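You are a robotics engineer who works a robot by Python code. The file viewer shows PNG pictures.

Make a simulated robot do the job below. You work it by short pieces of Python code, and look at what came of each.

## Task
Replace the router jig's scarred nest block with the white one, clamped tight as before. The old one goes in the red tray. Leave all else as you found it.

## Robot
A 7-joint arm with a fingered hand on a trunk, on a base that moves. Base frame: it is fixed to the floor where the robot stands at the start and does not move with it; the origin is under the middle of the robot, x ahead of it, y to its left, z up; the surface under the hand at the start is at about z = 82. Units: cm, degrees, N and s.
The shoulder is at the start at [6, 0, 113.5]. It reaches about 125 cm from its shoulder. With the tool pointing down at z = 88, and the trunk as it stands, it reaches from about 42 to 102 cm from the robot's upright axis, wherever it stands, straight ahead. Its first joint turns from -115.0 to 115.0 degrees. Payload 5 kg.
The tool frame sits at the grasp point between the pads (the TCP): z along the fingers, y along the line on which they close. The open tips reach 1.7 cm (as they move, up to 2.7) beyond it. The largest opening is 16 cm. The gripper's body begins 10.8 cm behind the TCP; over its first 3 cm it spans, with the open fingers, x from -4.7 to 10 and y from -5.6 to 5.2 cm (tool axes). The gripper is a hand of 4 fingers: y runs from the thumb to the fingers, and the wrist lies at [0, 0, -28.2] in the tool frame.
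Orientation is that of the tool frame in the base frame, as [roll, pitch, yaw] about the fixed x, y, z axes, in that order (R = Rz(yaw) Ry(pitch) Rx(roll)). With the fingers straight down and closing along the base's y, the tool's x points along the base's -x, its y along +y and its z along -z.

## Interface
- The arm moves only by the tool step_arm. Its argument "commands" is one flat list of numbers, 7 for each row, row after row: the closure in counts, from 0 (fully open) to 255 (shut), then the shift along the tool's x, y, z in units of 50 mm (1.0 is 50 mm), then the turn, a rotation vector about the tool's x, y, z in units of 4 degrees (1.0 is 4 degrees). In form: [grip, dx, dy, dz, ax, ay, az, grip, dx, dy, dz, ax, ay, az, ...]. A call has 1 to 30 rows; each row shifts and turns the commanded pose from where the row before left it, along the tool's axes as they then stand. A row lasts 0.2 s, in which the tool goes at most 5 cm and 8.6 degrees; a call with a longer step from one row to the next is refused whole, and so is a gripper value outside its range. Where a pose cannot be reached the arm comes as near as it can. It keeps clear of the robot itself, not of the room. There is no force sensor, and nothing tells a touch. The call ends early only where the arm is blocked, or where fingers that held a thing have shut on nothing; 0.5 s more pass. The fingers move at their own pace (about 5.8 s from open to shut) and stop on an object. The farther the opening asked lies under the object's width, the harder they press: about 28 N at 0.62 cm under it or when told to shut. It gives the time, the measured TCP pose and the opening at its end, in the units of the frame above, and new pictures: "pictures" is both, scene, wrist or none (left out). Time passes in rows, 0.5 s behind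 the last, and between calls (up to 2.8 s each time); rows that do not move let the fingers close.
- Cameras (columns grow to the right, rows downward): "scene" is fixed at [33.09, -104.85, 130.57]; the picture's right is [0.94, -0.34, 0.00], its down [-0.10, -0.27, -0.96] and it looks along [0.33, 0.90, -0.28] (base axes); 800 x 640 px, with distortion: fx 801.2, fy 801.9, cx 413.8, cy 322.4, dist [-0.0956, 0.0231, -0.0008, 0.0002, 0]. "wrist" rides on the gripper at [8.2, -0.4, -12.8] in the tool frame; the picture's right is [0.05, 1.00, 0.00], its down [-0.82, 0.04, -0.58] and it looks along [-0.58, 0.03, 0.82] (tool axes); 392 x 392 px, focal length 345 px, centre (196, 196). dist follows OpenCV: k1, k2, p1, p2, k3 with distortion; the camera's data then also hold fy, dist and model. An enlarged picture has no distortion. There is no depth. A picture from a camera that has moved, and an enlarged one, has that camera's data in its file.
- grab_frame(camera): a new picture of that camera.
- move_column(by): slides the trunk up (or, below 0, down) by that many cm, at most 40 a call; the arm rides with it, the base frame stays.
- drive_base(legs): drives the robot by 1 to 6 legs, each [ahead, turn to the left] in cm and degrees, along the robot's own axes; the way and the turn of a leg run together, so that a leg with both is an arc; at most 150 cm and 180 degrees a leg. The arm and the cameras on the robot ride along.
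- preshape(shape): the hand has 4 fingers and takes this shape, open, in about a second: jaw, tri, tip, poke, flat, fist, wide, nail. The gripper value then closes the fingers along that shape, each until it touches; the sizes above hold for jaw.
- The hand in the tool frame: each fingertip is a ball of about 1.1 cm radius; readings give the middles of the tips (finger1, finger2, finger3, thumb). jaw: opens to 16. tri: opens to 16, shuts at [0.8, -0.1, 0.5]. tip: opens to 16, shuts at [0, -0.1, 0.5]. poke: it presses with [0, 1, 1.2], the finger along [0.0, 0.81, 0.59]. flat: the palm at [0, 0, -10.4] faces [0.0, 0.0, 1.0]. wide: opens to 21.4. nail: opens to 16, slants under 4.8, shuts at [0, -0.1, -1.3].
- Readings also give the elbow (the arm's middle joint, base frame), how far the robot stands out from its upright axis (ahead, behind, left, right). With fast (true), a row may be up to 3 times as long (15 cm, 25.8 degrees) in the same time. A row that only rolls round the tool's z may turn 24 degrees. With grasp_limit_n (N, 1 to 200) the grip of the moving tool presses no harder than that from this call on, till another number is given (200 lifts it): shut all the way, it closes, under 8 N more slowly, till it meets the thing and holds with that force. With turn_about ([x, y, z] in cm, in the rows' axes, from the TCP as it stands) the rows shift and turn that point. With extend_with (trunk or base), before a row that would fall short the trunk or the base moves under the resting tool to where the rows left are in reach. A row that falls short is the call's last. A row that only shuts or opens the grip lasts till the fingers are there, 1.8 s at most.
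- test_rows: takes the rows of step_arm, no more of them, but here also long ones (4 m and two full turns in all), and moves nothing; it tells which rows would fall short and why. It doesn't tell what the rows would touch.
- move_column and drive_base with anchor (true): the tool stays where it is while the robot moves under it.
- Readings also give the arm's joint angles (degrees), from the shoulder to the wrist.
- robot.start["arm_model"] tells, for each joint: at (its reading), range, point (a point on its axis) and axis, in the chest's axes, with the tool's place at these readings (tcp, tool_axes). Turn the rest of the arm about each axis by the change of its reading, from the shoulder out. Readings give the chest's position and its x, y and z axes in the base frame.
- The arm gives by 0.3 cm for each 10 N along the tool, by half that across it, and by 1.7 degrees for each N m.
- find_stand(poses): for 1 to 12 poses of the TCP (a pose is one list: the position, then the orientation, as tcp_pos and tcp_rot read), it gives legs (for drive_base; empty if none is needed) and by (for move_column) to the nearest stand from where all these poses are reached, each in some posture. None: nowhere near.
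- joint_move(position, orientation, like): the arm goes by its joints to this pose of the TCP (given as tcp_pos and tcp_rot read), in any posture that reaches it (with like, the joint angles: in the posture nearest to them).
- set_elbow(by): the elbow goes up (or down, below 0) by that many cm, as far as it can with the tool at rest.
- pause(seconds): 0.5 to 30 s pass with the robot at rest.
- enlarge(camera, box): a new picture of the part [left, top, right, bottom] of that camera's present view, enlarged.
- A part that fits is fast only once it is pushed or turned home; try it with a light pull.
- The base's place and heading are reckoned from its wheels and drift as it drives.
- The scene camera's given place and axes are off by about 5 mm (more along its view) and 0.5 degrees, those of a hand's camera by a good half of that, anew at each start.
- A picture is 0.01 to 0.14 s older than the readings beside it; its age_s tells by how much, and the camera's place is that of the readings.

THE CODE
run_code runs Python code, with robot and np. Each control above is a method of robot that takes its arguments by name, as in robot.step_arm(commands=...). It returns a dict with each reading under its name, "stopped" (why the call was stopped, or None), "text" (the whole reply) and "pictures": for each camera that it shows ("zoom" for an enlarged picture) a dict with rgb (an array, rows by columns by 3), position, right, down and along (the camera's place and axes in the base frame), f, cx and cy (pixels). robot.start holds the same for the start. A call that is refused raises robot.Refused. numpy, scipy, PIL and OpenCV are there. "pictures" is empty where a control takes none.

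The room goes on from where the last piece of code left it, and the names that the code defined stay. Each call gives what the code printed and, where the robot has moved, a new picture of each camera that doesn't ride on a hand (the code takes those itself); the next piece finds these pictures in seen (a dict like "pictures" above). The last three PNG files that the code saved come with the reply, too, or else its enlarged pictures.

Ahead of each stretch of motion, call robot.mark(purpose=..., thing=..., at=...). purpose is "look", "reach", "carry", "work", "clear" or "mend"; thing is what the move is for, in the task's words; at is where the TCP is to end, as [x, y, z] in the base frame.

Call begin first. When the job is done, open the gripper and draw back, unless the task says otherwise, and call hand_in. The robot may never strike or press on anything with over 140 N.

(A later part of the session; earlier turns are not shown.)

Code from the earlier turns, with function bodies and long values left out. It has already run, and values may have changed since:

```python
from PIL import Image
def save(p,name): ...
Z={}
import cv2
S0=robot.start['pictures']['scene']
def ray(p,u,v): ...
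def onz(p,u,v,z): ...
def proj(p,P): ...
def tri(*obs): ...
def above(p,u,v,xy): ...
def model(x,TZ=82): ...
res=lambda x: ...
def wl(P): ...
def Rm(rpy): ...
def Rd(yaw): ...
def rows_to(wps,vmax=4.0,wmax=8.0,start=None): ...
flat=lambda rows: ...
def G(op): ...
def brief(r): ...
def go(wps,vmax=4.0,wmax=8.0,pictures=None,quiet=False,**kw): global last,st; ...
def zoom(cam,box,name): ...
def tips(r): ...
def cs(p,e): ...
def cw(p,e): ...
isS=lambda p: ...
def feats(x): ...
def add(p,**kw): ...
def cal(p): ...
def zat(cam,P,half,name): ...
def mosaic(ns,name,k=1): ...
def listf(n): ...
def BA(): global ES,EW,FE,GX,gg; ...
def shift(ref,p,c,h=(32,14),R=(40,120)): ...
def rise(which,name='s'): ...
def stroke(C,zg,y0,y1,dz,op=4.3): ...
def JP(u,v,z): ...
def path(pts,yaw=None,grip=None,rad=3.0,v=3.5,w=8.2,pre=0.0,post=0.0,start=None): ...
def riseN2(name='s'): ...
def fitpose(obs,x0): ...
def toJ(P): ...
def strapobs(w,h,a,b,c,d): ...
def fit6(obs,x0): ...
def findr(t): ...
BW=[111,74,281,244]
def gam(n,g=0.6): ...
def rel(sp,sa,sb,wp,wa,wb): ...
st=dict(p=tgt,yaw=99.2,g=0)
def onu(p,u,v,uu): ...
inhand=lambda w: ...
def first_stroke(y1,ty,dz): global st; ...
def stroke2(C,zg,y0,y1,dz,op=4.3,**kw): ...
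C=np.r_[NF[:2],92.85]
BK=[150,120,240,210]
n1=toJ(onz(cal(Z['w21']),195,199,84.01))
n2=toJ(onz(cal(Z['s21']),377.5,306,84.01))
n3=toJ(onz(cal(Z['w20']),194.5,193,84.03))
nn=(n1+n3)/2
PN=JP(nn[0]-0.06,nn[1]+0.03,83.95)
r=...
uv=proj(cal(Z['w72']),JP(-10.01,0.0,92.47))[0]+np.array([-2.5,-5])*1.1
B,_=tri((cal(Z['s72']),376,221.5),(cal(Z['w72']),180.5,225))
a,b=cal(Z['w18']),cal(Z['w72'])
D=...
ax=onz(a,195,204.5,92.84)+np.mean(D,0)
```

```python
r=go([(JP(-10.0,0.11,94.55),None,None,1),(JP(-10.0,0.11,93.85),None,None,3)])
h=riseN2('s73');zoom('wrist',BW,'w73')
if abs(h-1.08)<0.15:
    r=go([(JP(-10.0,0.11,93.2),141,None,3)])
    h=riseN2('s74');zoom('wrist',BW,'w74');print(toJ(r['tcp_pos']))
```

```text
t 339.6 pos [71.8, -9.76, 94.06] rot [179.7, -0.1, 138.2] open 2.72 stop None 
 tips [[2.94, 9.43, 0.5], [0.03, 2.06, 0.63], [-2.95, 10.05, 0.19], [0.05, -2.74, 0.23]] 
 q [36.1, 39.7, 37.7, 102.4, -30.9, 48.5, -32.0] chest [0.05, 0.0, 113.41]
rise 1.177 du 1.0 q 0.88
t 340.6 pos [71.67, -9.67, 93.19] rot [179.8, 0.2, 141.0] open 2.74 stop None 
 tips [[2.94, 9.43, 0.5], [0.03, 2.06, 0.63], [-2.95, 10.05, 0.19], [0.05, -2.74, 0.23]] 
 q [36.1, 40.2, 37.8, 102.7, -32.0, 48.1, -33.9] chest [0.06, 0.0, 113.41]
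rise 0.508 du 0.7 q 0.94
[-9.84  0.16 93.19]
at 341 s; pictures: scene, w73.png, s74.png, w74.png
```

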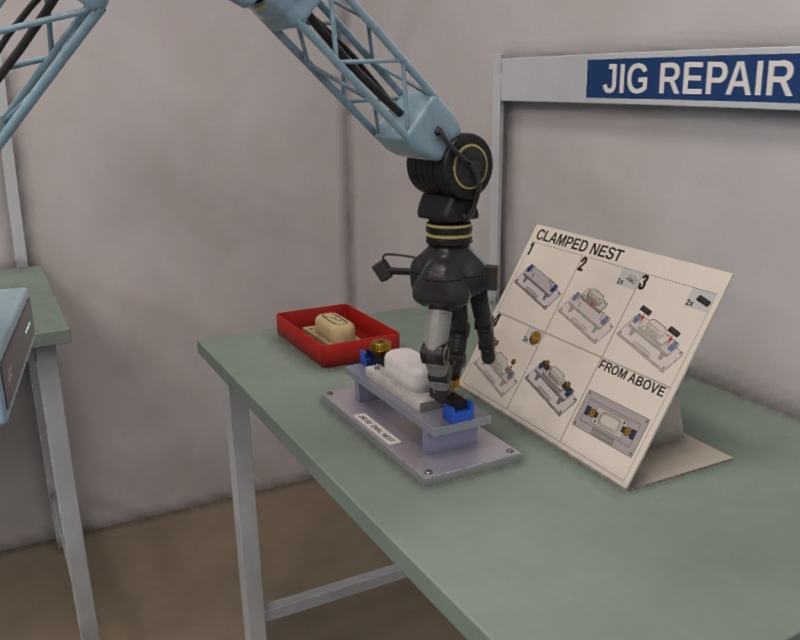

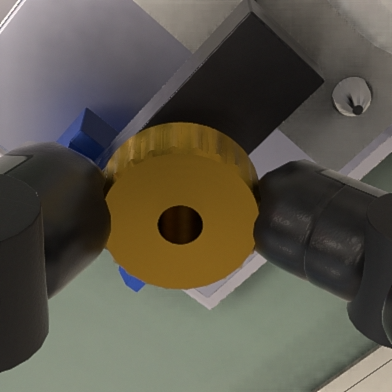

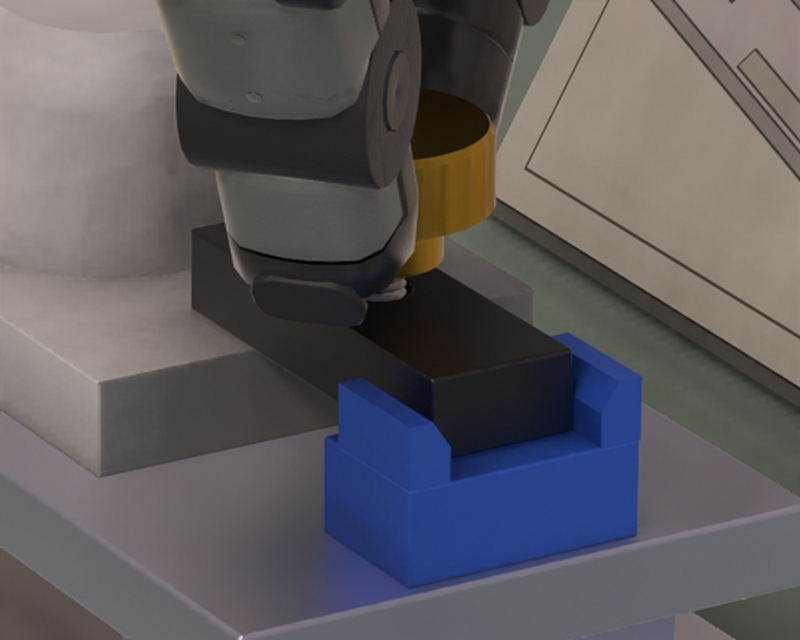

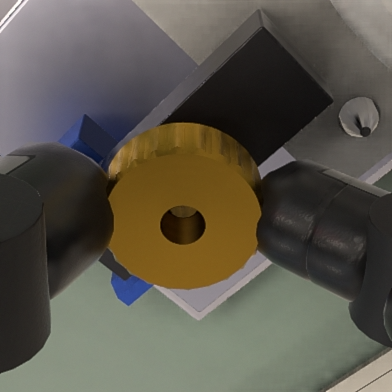

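```python
robot.mark(purpose='work',thing='near thumb nut of the clamp',at=[71.54,-9.86,92.85])
r=first_stroke(-88,-0.17,0.2);onN=229
h=rise('N','s75');print(0.501-onN/360*.125);zoom('wrist',BW,'w75');print(toJ(r['tcp_pos']),toJ(st['p']))
```

```text
t 343.7 pos [71.41, -9.97, 93.15] rot [-179.7, 0.2, -88.2] open 2.74 stop None 
 tips [[2.94, 9.43, 0.5], [0.03, 2.06, 0.63], [-3.0, 9.52, 0.37], [0.05, -2.74, 0.23]] 
 q [-4.8, 35.5, -18.0, 103.2, 15.5, 43.5, 156.9] chest [0.04, 0.03, 113.44]
nut N rise 0.420 side -0.000 match 0.86
0.4214861111111111
[-10.1   -0.15  93.15] [-10.09  -0.19  93.  ]
at 344 s; pictures: scene, s75.png, w75.png
```

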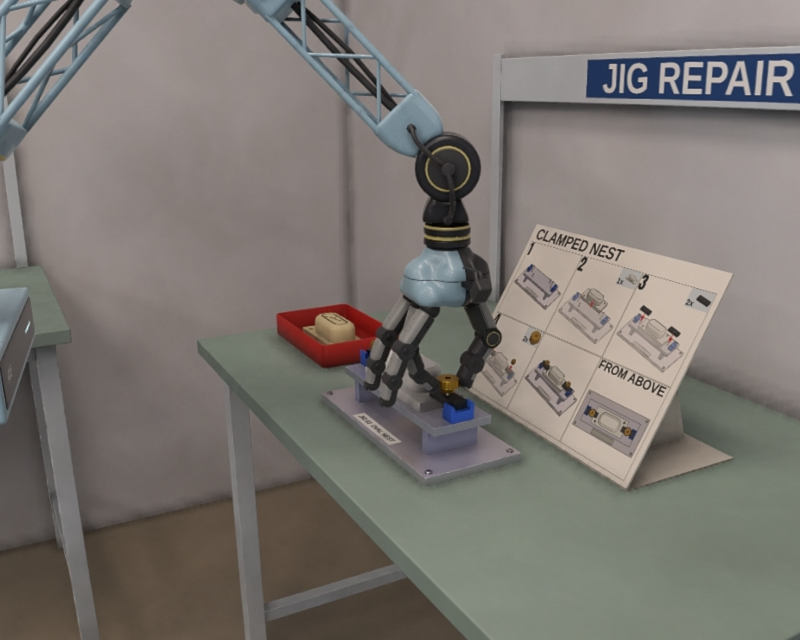

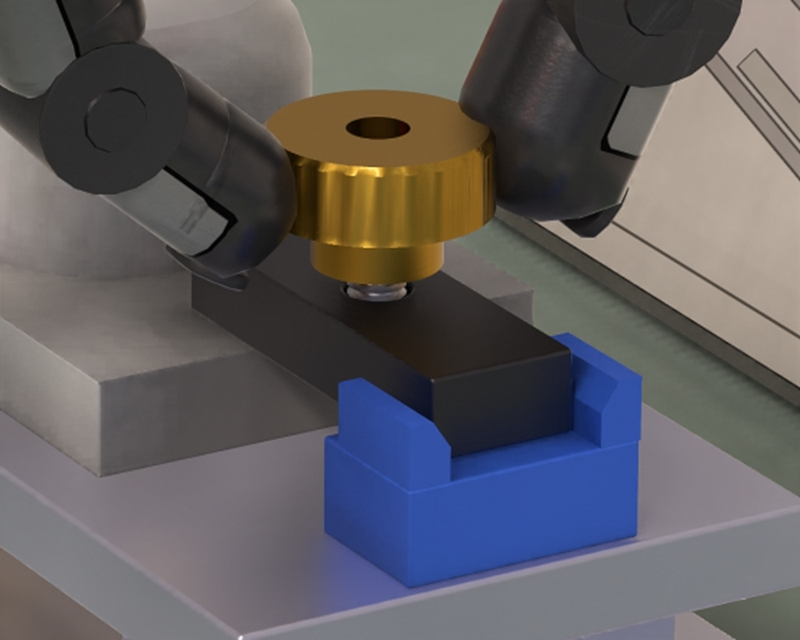

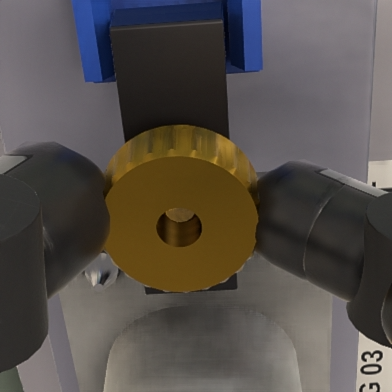

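```python
NN=JP(-10.0,0.0,0)
for i in range(5):
    r=stroke2(NN,max(92.9,92.7+h),141,-88,-0.05,op=4.0,grasp_limit_n=40);onN+=229
    h=rise('N','s76');print(onN,'expected',0.5-onN/360*.125)
    if r['stopped'] or abs(h-0.5+onN/360*.125)>0.015:break
zoom('wrist',BW,'w76')
```

```text
t 351.5 pos [71.59, -9.94, 92.9] rot [-179.8, 0.0, -88.0] open 2.7 stop None 
 tips [[2.94, 9.43, 0.5], [0.01, 2.28, 0.61], [-2.99, 9.49, 0.45], [-0.04, -2.58, 0.38]] 
 q [-5.0, 35.7, -18.1, 102.9, 15.5, 43.5, 156.8] chest [0.06, 0.0, 113.42]
nut N rise 0.341 side -0.001 match 0.87
458 expected 0.34097222222222223
t 359.3 pos [71.61, -9.97, 92.9] rot [-179.8, 0.2, -88.6] open 2.7 stop None 
 tips [[2.94, 9.43, 0.5], [0.01, 2.28, 0.61], [-2.99, 9.94, 0.38], [-0.05, -2.42, 0.31]] 
 q [-5.2, 35.8, -18.3, 102.9, 15.8, 43.7, 157.1] chest [0.05, -0.06, 113.46]
nut N rise 0.263 side -0.002 match 0.87
687 expected 0.26145833333333335
t 367.2 pos [71.49, -9.82, 92.72] rot [-179.9, 0.0, -88.6] open 2.64 stop None 
 tips [[2.99, 9.35, 0.4], [0.01, 2.28, 0.61], [-3.06, 9.45, 0.39], [-0.04, -2.36, 0.41]] 
 q [-4.8, 35.9, -17.9, 102.8, 15.2, 43.5, 157.6] chest [0.14, 0.02, 113.49]
nut N rise 0.183 side -0.002 match 0.89
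916 expected 0.18194444444444446
t 375.1 pos [71.58, -9.97, 92.76] rot [-179.9, -0.1, -88.7] open 2.67 stop None 
 tips [[2.99, 9.42, 0.43], [-0.08, 2.23, 0.56], [-3.06, 9.45, 0.39], [0.02, -2.59, 0.45]] 
 q [-5.4, 36.0, -18.6, 102.9, 15.7, 43.5, 157.2] chest [0.13, -0.03, 113.49]
nut N rise 0.103 side -0.002 match 0.91
1145 expected 0.10243055555555558
t 382.9 pos [71.69, -9.95, 92.76] rot [179.9, -0.2, -88.3] open 2.64 stop None 
 tips [[3.06, 9.44, 0.54], [-0.06, 2.34, 0.65], [-3.06, 9.45, 0.39], [-0.01, -2.54, 0.46]] 
 q [-4.6, 35.9, -17.5, 102.7, 14.6, 43.6, 157.8] chest [0.14, -0.0, 113.45]
nut N rise 0.025 side -0.002 match 0.94
1374 expected 0.02291666666666664
at 383 s; pictures: scene, s76.png, w76.png
```

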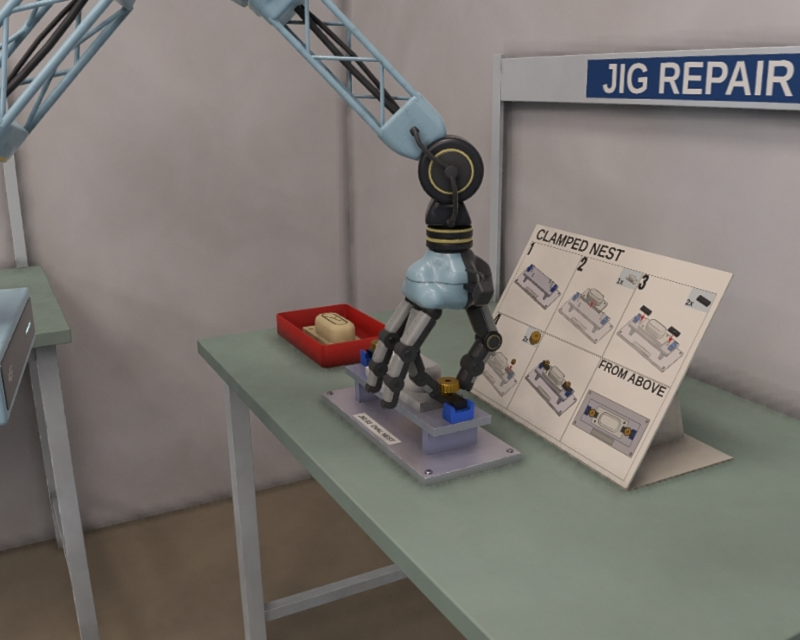

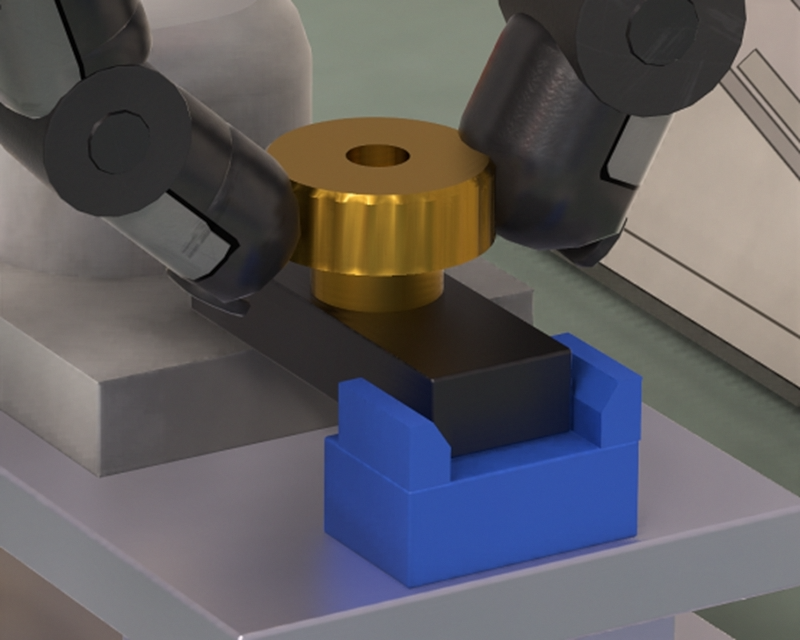

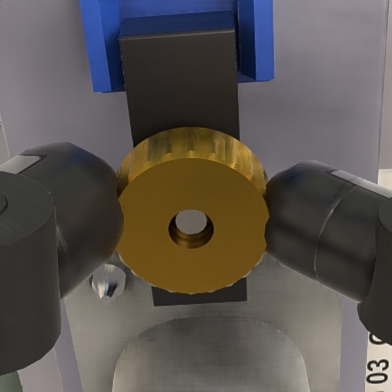

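```python
C=np.r_[NN[:2],92.88]
r=go([(None,None,G(4.0),1),(C+[0,0,0.2],-80,None,1),(None,63,None,6),(C,71,None,1),(None,None,255,2),(None,-29,None,6),(None,-57,None,5)])
zoom('wrist',BK,'k0');rise('N','s77')
r=go([(None,-69,None,3)]);zoom('wrist',BK,'k1');rise('N','s78')
Image.fromarray(np.hstack([gam(n) for n in('k0','k1')])).save('m.png')
Image.fromarray(np.hstack([cv2.resize(Z[n]['rgb'][105:325,250:505],None,fx=2,fy=2,interpolation=cv2.INTER_CUBIC) for n in('s17','s77','s78')])).save('m2.png')
```

```text
t 390.3 pos [71.56, -9.74, 92.89] rot [180.0, -0.2, -56.5] open 2.7 stop None 
 tips [[3.05, 9.61, 0.35], [-0.04, 2.19, 0.56], [-2.98, 9.5, 0.49], [0.0, -2.54, 0.25]] 
 q [0.2, 34.9, -10.9, 103.0, 9.0, 42.8, 130.7] chest [0.13, -0.01, 113.44]
nut N rise -0.015 side 0.004 match 0.74
t 391.2 pos [71.55, -9.72, 92.88] rot [180.0, -0.1, -68.4] open 2.7 stop None 
 tips [[3.05, 9.61, 0.35], [-0.04, 2.19, 0.56], [-2.98, 9.5, 0.49], [0.0, -2.54, 0.25]] 
 q [-2.2, 35.3, -14.1, 102.9, 11.6, 43.2, 140.4] chest [0.11, 0.01, 113.44]
nut N rise -0.017 side -0.002 match 0.92
at 391 s; pictures: scene, s78.png, m.png, m2.png
```

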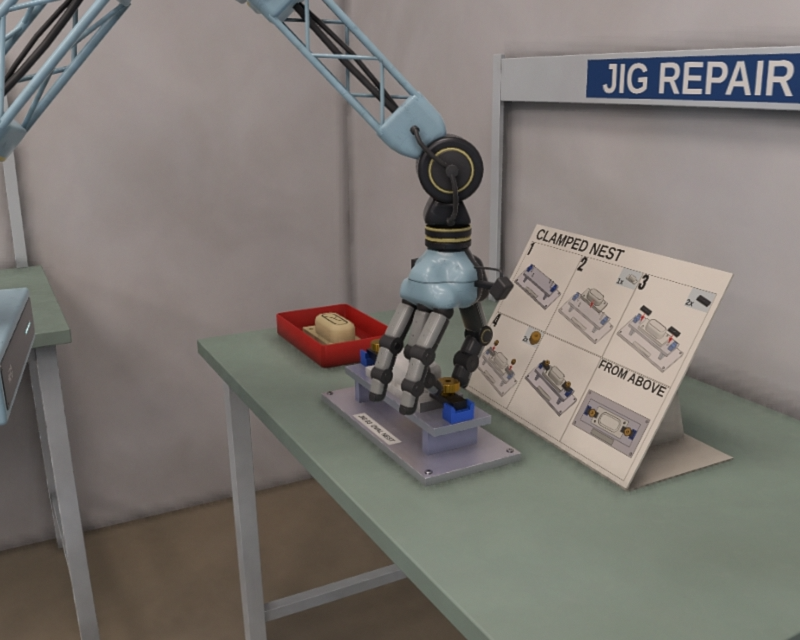

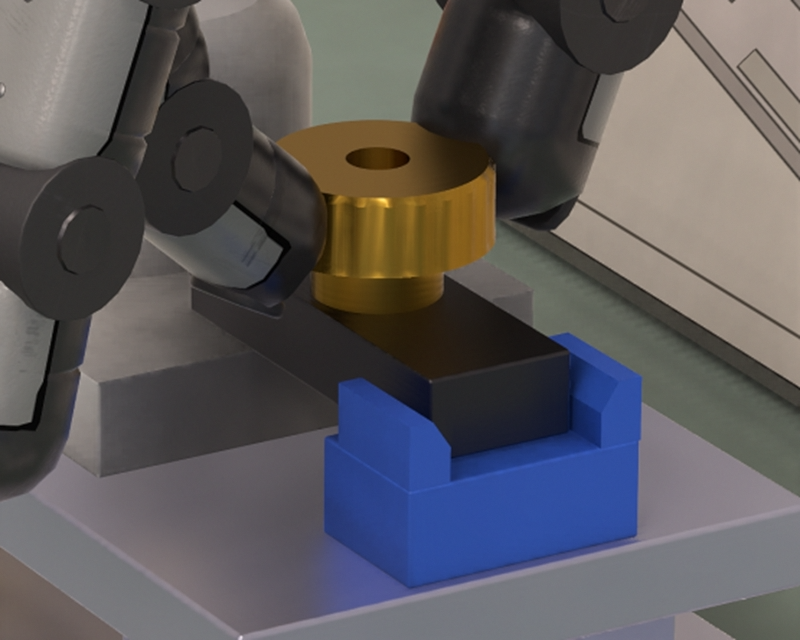

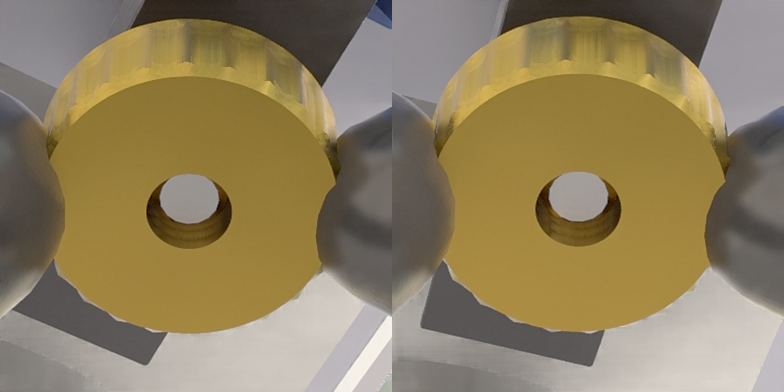

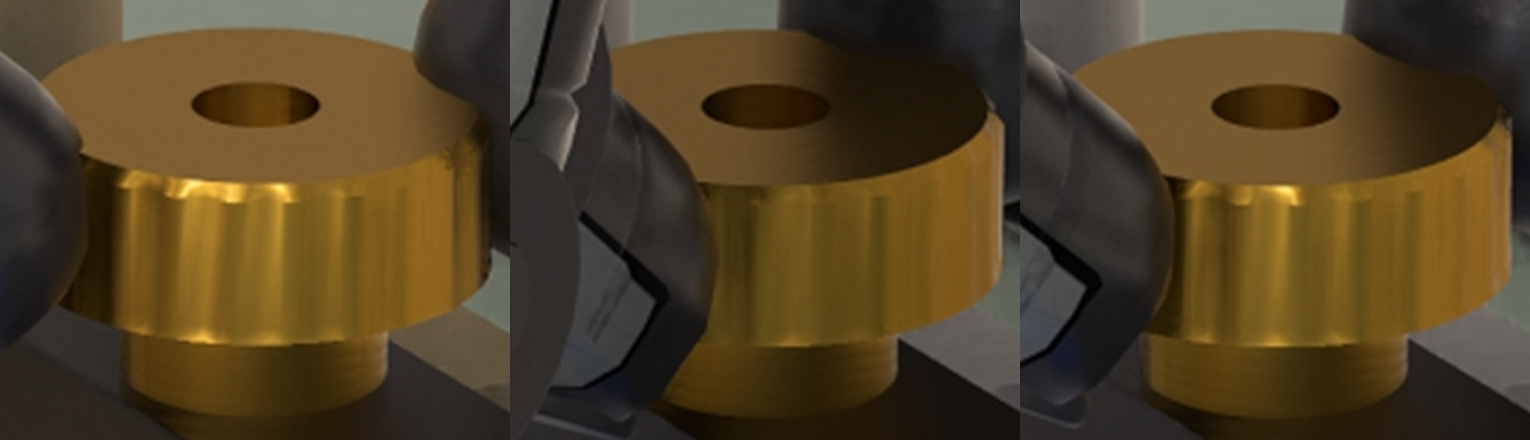

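```python
E=np.array([57,-6,109.])
robot.mark(purpose='clear',thing='near thumb nut of the clamp',at=list(E))
r=go([(None,None,G(4.6),1),(C+[0,0,3],None,None,2)]+path([C+[0,0,10],E],grip=0,rad=6,v=2.6,start=dict(p=C+[0,0,3],yaw=st['yaw'],g=0)))
rise('N');rise('F')
zoom('scene',[320,310,530,490],'jig_end');zoom('scene',[265,285,415,405],'tray_end')
S1=robot.grab_frame(camera='scene')['pictures']['scene']
Image.fromarray(np.clip(np.abs(S1['rgb'].astype(int)-S0['rgb'])*3,0,255).astype(np.uint8)).save('diff.png')
```

```text
t 396.1 pos [57.04, -6.19, 108.89] rot [179.9, -0.1, -68.7] open 15.9 stop None 
 tips [[3.0, 12.42, -1.55], [0.02, 9.14, 0.68], [-3.04, 12.21, -1.18], [-0.02, -9.22, 0.29]] 
 q [-9.0, 9.7, -17.2, 118.6, 3.4, 52.2, 148.6] chest [0.1, -0.01, 113.51]
nut N rise -0.007 side -0.003 match 0.98
nut F rise -0.010 side -0.001 match 0.95
at 396 s; pictures: scene, jig_end.png, tray_end.png, diff.png
```

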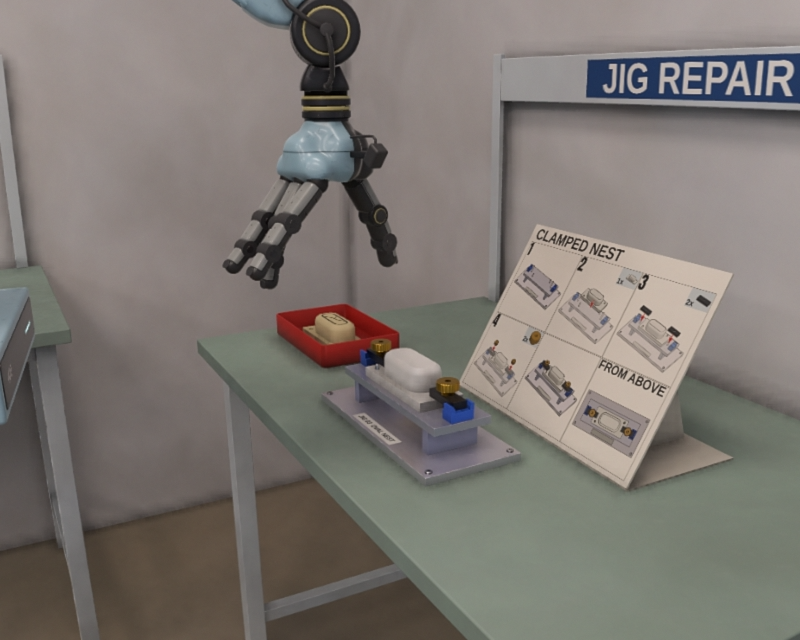

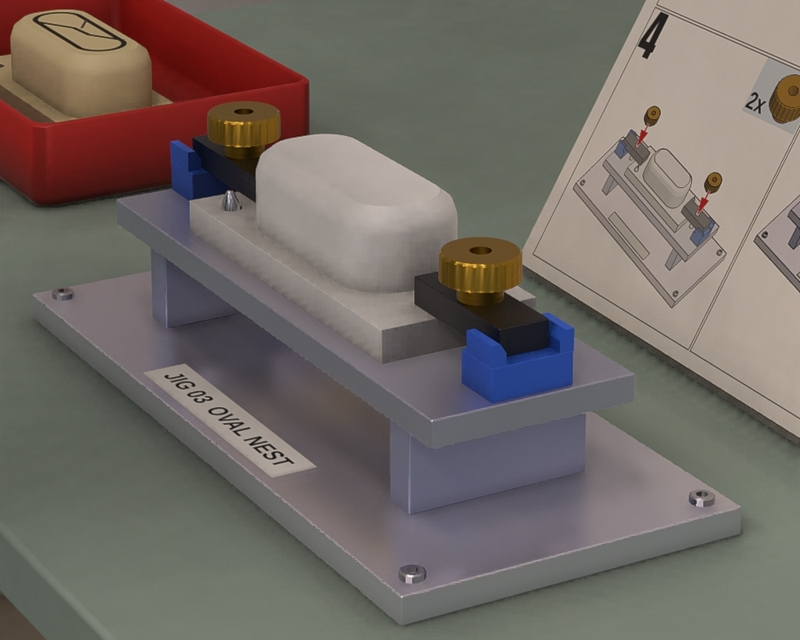

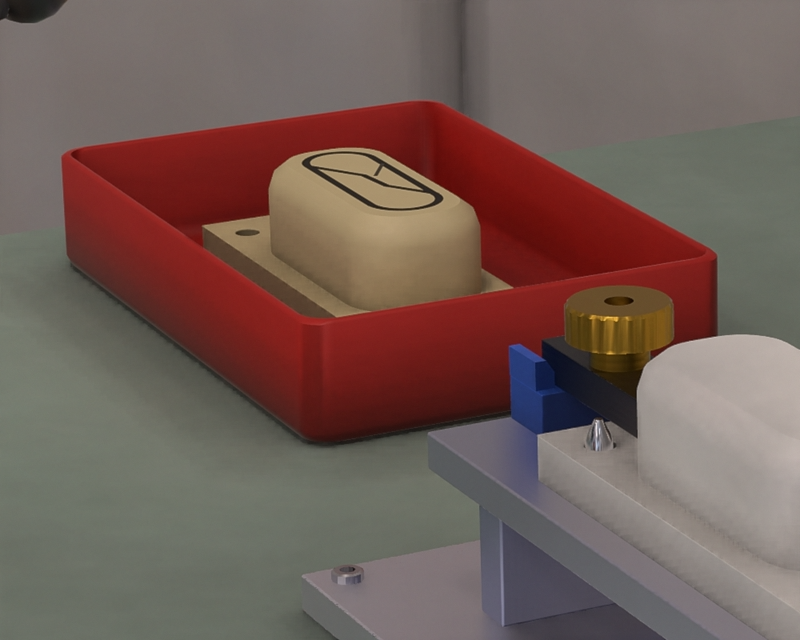

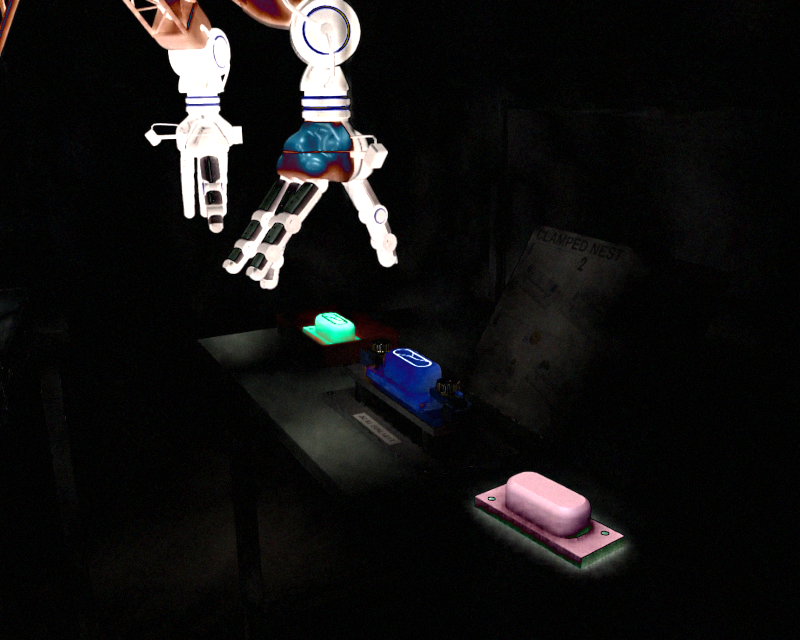

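Request:
hand_in()

```text
Handed in.
```

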